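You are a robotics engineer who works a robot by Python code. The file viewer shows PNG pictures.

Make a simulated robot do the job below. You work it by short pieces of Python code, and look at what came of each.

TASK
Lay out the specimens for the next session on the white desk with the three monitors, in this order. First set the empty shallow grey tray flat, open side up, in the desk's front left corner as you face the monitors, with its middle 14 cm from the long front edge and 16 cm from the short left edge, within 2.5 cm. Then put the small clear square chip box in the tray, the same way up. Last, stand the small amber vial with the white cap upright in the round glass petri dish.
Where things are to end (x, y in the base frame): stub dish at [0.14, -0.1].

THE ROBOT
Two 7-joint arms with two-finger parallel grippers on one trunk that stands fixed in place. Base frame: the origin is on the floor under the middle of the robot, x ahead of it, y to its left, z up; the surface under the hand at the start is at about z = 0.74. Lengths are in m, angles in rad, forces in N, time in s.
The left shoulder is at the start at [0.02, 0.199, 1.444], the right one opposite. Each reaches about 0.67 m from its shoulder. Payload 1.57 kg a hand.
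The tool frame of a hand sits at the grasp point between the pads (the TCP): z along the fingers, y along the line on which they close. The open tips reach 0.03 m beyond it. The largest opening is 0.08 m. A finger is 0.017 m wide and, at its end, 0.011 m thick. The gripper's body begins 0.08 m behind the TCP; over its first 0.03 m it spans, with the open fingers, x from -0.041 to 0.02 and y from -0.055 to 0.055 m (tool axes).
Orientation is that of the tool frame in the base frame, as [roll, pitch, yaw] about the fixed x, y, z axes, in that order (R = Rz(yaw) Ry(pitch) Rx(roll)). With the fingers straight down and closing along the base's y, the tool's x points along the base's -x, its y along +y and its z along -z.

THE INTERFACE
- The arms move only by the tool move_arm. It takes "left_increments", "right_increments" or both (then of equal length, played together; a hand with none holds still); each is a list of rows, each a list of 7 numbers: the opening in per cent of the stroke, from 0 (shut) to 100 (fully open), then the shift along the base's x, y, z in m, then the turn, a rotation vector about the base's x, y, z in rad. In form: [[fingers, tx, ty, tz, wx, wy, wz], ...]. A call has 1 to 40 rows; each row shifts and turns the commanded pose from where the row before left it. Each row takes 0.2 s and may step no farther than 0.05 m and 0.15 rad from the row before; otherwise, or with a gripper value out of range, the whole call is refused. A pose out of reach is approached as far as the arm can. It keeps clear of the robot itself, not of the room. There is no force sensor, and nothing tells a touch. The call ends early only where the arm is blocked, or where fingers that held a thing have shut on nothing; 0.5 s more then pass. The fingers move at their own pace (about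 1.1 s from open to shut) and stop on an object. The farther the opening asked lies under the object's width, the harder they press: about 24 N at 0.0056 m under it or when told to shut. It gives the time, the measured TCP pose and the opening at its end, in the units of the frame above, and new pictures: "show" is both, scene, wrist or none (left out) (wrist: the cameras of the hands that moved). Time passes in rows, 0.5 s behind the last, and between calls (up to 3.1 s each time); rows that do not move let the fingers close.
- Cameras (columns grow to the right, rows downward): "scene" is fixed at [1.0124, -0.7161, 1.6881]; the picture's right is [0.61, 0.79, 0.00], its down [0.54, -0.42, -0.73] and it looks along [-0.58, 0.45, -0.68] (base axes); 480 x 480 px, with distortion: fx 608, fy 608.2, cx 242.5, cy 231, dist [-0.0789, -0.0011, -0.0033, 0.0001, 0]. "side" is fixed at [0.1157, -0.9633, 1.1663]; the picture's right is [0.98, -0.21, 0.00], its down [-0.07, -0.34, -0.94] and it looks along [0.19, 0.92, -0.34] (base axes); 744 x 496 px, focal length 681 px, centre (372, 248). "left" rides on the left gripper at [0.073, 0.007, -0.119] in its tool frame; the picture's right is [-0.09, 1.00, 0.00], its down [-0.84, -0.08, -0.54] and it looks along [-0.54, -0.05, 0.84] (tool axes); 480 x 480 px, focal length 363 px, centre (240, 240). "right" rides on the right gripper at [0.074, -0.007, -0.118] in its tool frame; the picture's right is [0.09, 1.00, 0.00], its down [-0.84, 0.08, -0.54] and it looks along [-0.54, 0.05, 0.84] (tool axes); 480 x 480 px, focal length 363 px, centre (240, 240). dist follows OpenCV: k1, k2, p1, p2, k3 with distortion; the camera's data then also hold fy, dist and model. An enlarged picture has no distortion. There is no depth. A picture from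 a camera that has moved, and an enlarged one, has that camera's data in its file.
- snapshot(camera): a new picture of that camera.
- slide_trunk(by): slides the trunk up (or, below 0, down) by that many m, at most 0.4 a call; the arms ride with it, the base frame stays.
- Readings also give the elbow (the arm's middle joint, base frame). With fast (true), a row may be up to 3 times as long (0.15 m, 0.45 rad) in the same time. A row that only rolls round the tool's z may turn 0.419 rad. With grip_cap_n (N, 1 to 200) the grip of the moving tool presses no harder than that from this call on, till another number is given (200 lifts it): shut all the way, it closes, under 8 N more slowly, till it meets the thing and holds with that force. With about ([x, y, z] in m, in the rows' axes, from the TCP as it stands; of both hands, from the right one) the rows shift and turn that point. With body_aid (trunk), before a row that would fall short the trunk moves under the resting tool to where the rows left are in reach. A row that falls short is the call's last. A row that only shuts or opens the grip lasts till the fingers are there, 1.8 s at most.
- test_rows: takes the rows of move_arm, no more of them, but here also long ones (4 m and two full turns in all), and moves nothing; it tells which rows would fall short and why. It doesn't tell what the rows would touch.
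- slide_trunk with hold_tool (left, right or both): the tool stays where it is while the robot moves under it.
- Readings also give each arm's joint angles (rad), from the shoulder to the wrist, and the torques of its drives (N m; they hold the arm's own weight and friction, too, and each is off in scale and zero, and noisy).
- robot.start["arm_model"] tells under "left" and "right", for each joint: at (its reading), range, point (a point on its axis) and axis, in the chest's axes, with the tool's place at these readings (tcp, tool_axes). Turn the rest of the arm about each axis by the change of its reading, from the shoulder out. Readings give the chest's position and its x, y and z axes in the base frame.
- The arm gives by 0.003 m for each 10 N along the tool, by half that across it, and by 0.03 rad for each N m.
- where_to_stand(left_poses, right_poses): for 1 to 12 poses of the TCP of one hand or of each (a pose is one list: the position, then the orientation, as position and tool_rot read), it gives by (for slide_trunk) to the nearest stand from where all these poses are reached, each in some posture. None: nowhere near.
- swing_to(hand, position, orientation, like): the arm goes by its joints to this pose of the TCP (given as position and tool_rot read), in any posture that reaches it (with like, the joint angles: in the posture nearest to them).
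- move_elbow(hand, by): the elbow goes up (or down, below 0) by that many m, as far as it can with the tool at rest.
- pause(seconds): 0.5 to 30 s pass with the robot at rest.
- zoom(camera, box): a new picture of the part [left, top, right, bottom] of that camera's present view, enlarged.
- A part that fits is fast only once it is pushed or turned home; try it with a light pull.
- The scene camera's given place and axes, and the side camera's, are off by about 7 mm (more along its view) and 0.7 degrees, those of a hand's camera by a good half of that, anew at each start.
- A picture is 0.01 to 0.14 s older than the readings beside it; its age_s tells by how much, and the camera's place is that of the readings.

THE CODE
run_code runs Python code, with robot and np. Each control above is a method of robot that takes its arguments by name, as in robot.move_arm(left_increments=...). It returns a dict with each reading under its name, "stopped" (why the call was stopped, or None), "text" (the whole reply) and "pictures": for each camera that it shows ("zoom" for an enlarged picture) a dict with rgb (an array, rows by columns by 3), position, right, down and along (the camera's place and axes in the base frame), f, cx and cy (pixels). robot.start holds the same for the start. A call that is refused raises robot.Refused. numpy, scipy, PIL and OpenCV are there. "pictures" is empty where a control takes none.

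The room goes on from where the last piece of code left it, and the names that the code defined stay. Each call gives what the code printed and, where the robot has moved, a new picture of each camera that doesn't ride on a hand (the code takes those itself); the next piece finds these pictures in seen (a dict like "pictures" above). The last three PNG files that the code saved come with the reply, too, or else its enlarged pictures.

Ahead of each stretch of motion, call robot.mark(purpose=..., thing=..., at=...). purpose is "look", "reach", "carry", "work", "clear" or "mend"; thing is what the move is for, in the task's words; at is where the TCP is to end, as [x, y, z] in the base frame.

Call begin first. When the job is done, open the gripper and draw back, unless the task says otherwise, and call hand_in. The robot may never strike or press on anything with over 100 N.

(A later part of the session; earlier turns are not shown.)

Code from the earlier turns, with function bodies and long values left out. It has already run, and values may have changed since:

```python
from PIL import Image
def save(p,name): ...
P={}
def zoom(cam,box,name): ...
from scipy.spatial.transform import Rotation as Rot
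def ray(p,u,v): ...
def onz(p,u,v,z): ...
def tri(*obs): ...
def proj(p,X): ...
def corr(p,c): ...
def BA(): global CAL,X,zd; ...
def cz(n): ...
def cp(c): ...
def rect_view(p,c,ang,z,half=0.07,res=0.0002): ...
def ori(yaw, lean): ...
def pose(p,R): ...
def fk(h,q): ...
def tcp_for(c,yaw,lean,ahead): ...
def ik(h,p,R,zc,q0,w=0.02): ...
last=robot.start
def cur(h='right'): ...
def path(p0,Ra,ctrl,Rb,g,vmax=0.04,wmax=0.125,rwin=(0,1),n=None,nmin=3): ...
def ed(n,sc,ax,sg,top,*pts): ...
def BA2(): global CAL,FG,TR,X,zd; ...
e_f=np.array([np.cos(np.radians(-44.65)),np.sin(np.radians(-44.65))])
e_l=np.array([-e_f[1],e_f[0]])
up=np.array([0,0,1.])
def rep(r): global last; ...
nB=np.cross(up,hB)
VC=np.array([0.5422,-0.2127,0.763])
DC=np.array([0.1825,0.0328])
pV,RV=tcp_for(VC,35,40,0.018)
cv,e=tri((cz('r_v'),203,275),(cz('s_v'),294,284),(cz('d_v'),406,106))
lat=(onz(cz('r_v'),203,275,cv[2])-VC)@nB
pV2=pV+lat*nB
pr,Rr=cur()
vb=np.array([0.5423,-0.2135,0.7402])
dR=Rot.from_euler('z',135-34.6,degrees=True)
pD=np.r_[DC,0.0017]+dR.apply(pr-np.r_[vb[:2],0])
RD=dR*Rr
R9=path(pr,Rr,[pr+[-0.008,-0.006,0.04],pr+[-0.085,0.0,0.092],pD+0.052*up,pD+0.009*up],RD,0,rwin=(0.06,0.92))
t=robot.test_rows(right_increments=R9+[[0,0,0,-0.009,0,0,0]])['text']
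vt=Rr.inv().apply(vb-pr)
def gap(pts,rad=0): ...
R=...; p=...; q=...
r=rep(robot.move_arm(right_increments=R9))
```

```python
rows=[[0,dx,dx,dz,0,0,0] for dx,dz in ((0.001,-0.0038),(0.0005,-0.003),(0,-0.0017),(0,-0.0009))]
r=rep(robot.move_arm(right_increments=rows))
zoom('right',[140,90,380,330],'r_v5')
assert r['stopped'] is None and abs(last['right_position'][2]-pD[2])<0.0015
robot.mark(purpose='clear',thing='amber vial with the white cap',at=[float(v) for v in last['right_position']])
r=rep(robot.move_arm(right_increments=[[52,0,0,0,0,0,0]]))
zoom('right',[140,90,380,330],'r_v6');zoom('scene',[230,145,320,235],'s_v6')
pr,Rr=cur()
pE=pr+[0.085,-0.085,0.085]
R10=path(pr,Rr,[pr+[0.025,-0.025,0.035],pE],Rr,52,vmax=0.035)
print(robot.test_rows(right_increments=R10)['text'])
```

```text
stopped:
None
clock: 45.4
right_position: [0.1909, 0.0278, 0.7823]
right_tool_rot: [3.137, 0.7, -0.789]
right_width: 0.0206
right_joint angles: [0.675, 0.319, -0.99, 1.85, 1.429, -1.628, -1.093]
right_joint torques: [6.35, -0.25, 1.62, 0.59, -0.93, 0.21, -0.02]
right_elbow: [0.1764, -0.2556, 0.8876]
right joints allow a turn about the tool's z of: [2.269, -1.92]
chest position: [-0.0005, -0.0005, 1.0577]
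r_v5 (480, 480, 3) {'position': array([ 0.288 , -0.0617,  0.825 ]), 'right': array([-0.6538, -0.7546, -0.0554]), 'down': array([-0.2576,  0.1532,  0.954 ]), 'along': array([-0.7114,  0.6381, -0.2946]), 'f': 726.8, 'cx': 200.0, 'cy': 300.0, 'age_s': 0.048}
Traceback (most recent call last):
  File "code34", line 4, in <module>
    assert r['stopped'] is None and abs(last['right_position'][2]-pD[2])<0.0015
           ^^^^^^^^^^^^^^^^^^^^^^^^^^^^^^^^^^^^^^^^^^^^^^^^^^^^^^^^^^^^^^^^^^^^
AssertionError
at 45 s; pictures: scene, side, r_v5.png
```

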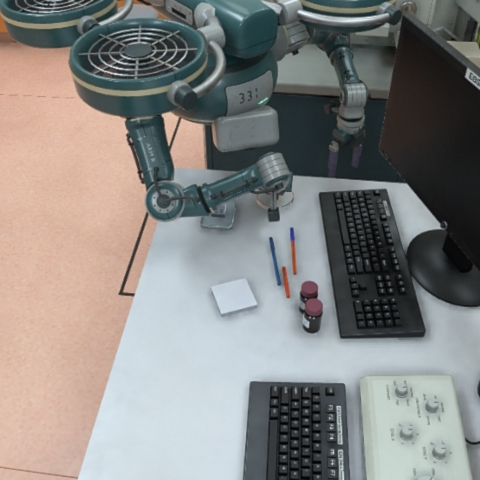

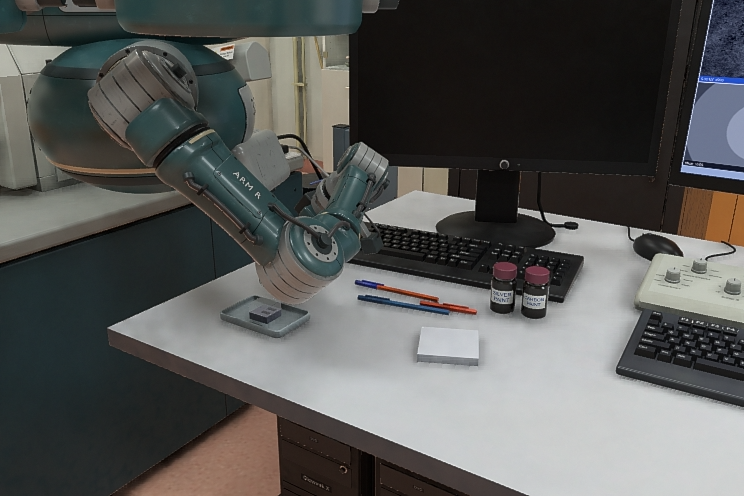

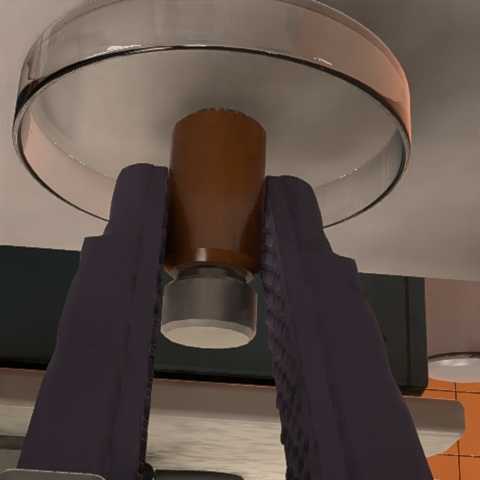

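```python
robot.mark(purpose='clear',thing='amber vial with the white cap',at=[float(v) for v in last['right_position']])
r=rep(robot.move_arm(right_increments=[[52,0,0,0.002,0,0,0],[52,0,0,0,0,0,0]]))
zoom('right',[140,90,380,330],'r_v6');zoom('scene',[230,145,320,235],'s_v6')
pr,Rr=cur()
pE=pr+[0.085,-0.085,0.085]
R10=path(pr,Rr,[pr+[0.025,-0.025,0.035],pE],Rr,52,vmax=0.035)
print(robot.test_rows(right_increments=R10)['text'])
```

```text
stopped:
None
clock: 46.4
right_position: [0.1891, 0.0273, 0.7812]
right_tool_rot: [3.137, 0.692, -0.787]
right_width: 0.0419
right_joint angles: [0.677, 0.319, -0.993, 1.855, 1.421, -1.63, -1.087]
right_joint torques: [6.98, -1.1, 2.94, 2.39, 0.43, 0.21, 0.04]
right_elbow: [0.1764, -0.2556, 0.8876]
right joints allow a turn about the tool's z of: [2.269, -1.92]
chest position: [-0.0005, -0.0001, 1.0575]
r_v6 (480, 480, 3) {'position': array([ 0.289 , -0.0622,  0.825 ]), 'right': array([-0.6532, -0.7551, -0.0562]), 'down': array([-0.264 ,  0.1576,  0.9516]), 'along': array([-0.7096,  0.6364, -0.3023]), 'f': 726.8, 'cx': 200.0, 'cy': 300.0, 'age_s': 0.049}
s_v6 (480, 480, 3) {'position': array([ 1.0124, -0.7161,  1.6881]), 'right': array([0.6125, 0.7905, 0.    ]), 'down': array([ 0.5412, -0.4194, -0.7289]), 'along': array([-0.5761,  0.4464, -0.6847]), 'f': 3237.7, 'cx': 66.5, 'cy': 458.2, 'age_s': 0.033}
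every row is in reach
at 46 s; pictures: scene, side, r_v6.png, s_v6.png
```

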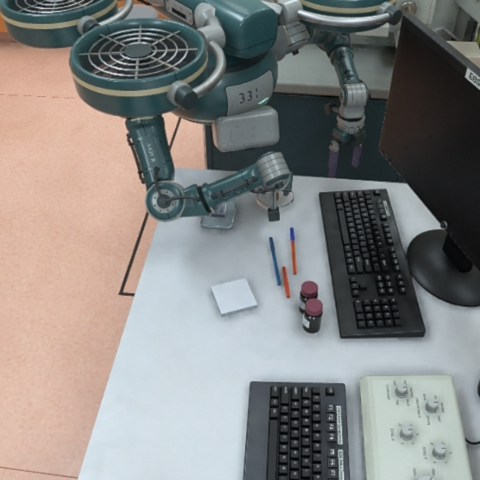

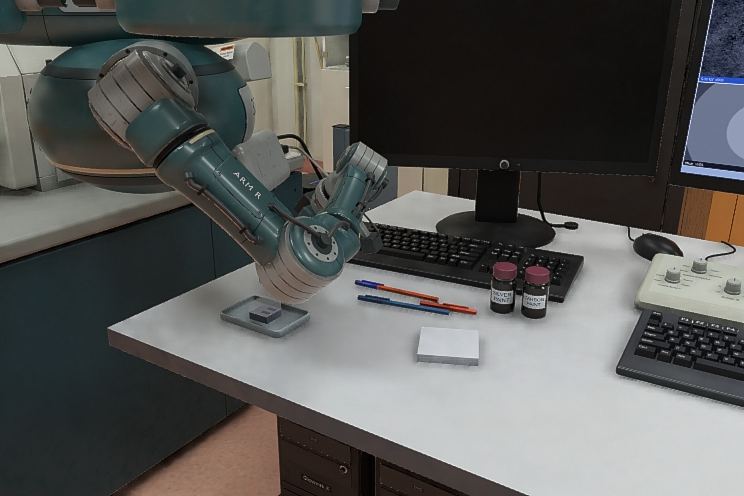

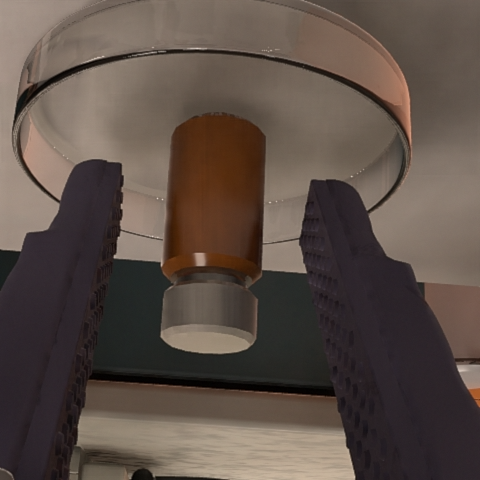

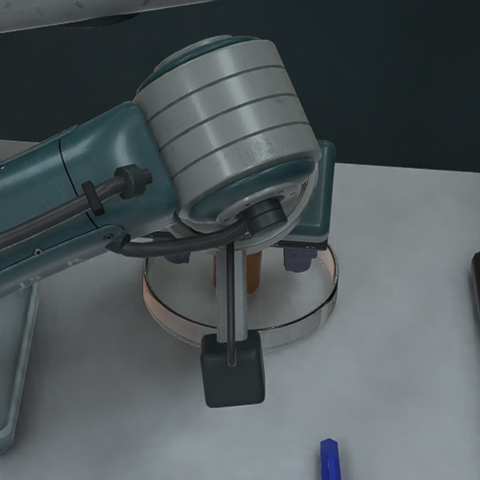

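```python
robot.mark(purpose='clear',thing='amber vial with the white cap',at=[float(v) for v in pE])
for row in R10[4:]:row[0]=100
r=rep(robot.move_arm(right_increments=R10))
zoom('scene',[160,140,320,300],'s_end');zoom('side',[190,225,370,345],'d_end');zoom('right',[120,0,380,260],'r_end')
```

```text
stopped:
None
clock: 48.2
right_position: [0.2755, -0.0577, 0.8671]
right_tool_rot: [3.139, 0.7, -0.783]
right_width: 0.0797
right_joint angles: [1.066, 0.529, -0.96, 1.614, 1.843, -1.763, -1.292]
right_joint torques: [8.78, 0.67, 4.09, 1.43, 0.48, 0.05, 0.0]
right_elbow: [0.2165, -0.2999, 0.9668]
right joints allow a turn about the tool's z of: [4.538, -1.745]
chest position: [-0.0005, -0.0002, 1.0577]
s_end (480, 480, 3) {'position': array([ 1.0124, -0.7161,  1.6881]), 'right': array([0.6125, 0.7905, 0.    ]), 'down': array([ 0.5412, -0.4194, -0.7289]), 'along': array([-0.5761,  0.4464, -0.6847]), 'f': 1818.3, 'cx': 247.4, 'cy': 272.6, 'age_s': 0.034}
d_end (496, 744, 3) {'position': array([ 0.1157, -0.9633,  1.1663]), 'right': array([ 0.9782, -0.2076,  0.    ]), 'down': array([-0.0716, -0.3373, -0.9387]), 'along': array([ 0.1948,  0.9182, -0.3448]), 'f': 2816.3, 'cx': 752.3, 'cy': 95.1, 'age_s': 0.038}
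r_end (480, 480, 3) {'position': array([ 0.3744, -0.1454,  0.9086]), 'right': array([-0.6516, -0.7563, -0.0584]), 'down': array([-0.2607,  0.1509,  0.9536]), 'along': array([-0.7123,  0.6366, -0.2954]), 'f': 670.9, 'cx': 221.5, 'cy': 443.1, 'age_s': 0.05}
at 48 s; pictures: scene, side, s_end.png, d_end.png, r_end.png
```

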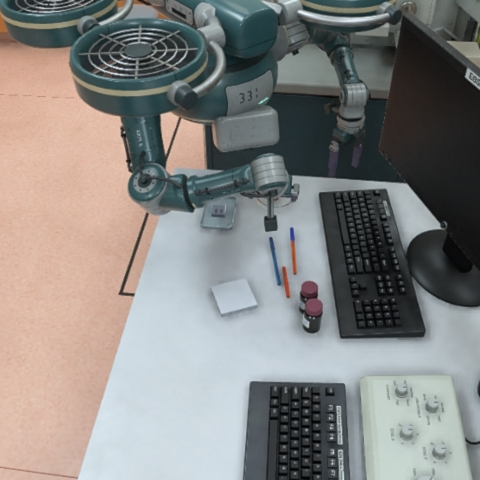

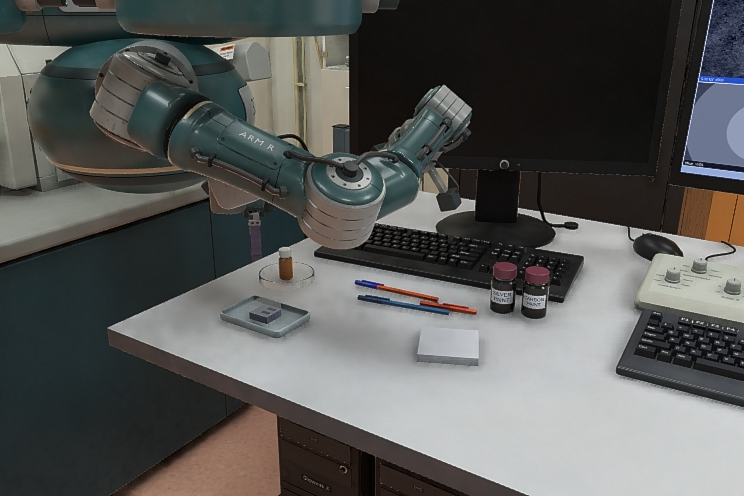

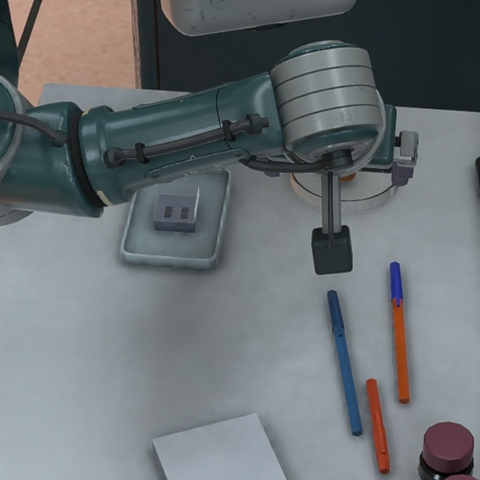

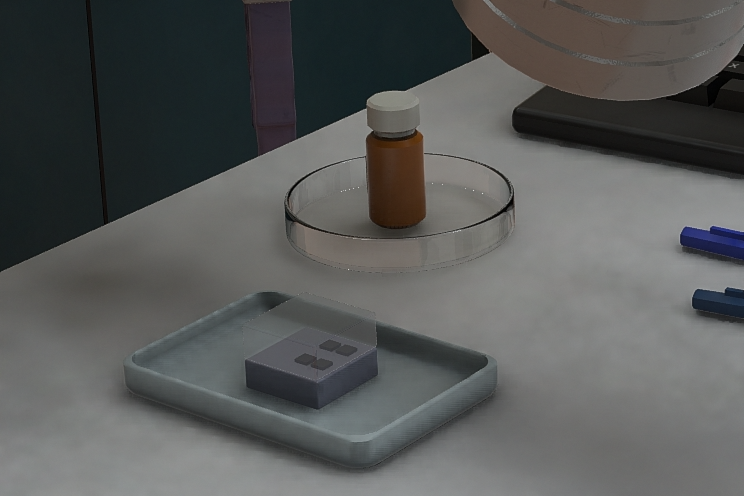

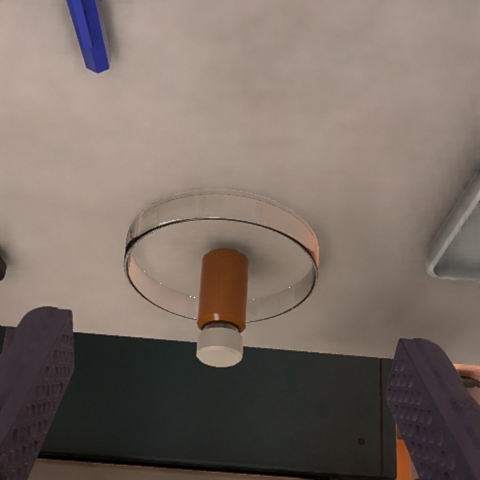

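```python
cs=np.array([onz(cz('d_end'),u,v,zd+0.0101) for u,v in [(112,360),(263,287),(510,360),(362,448)]]);c=cs.mean(0)
print('tray',c,'left edge',(c-X['corner'])[:2]@e_f,'front edge',(c-X['corner'])[:2]@e_l)
print('dish',onz(cz('d_end'),400,195,X['dish'][2]),X['dish'],'cap',tri((cz('d_end'),393,100),(cz('r_end'),219,357)))
now=robot.snapshot(camera='scene')['pictures']['scene']['rgb']
Image.fromarray(np.hstack([P['scene']['rgb'],now,np.clip(2*np.abs(now.astype(int)-P['scene']['rgb']),0,255).astype(np.uint8)])).save('cmp.png')
```

```text
tray [ 0.1405 -0.1003  0.7508] left edge 0.16142983761196666 front edge 0.1399116089583654
dish [0.182  0.0327 0.7547] [0.1818 0.0324 0.7547] cap (array([0.1812, 0.0365, 0.7926]), [0.0003, 0.0003])
at 48 s; pictures: cmp.png
```

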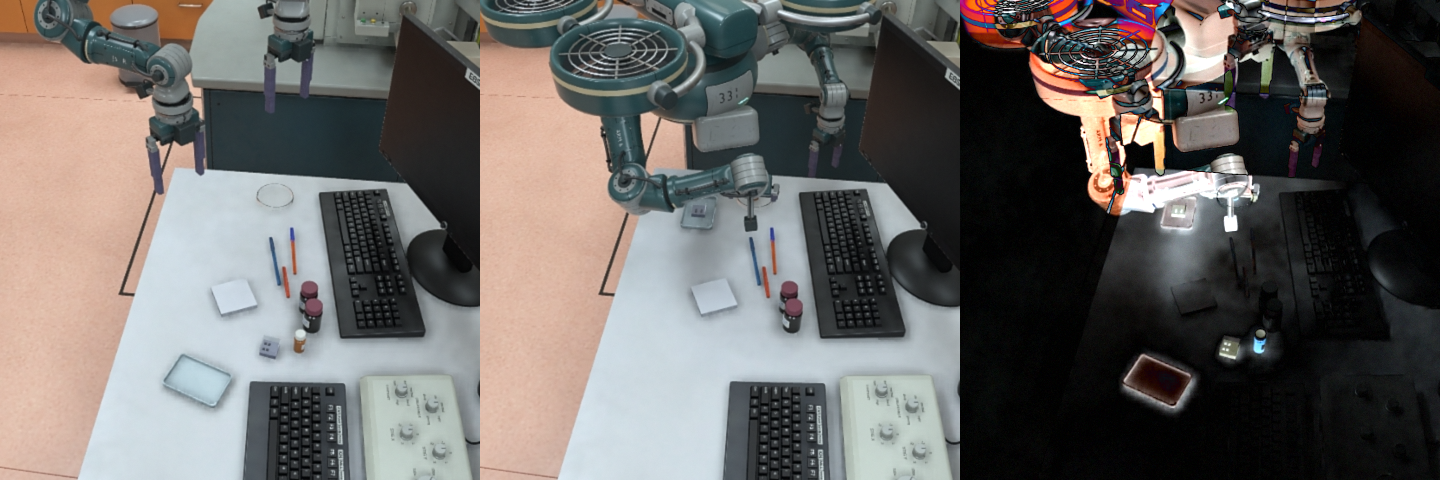

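Request:
hand_in()

```text
Handed in.
```

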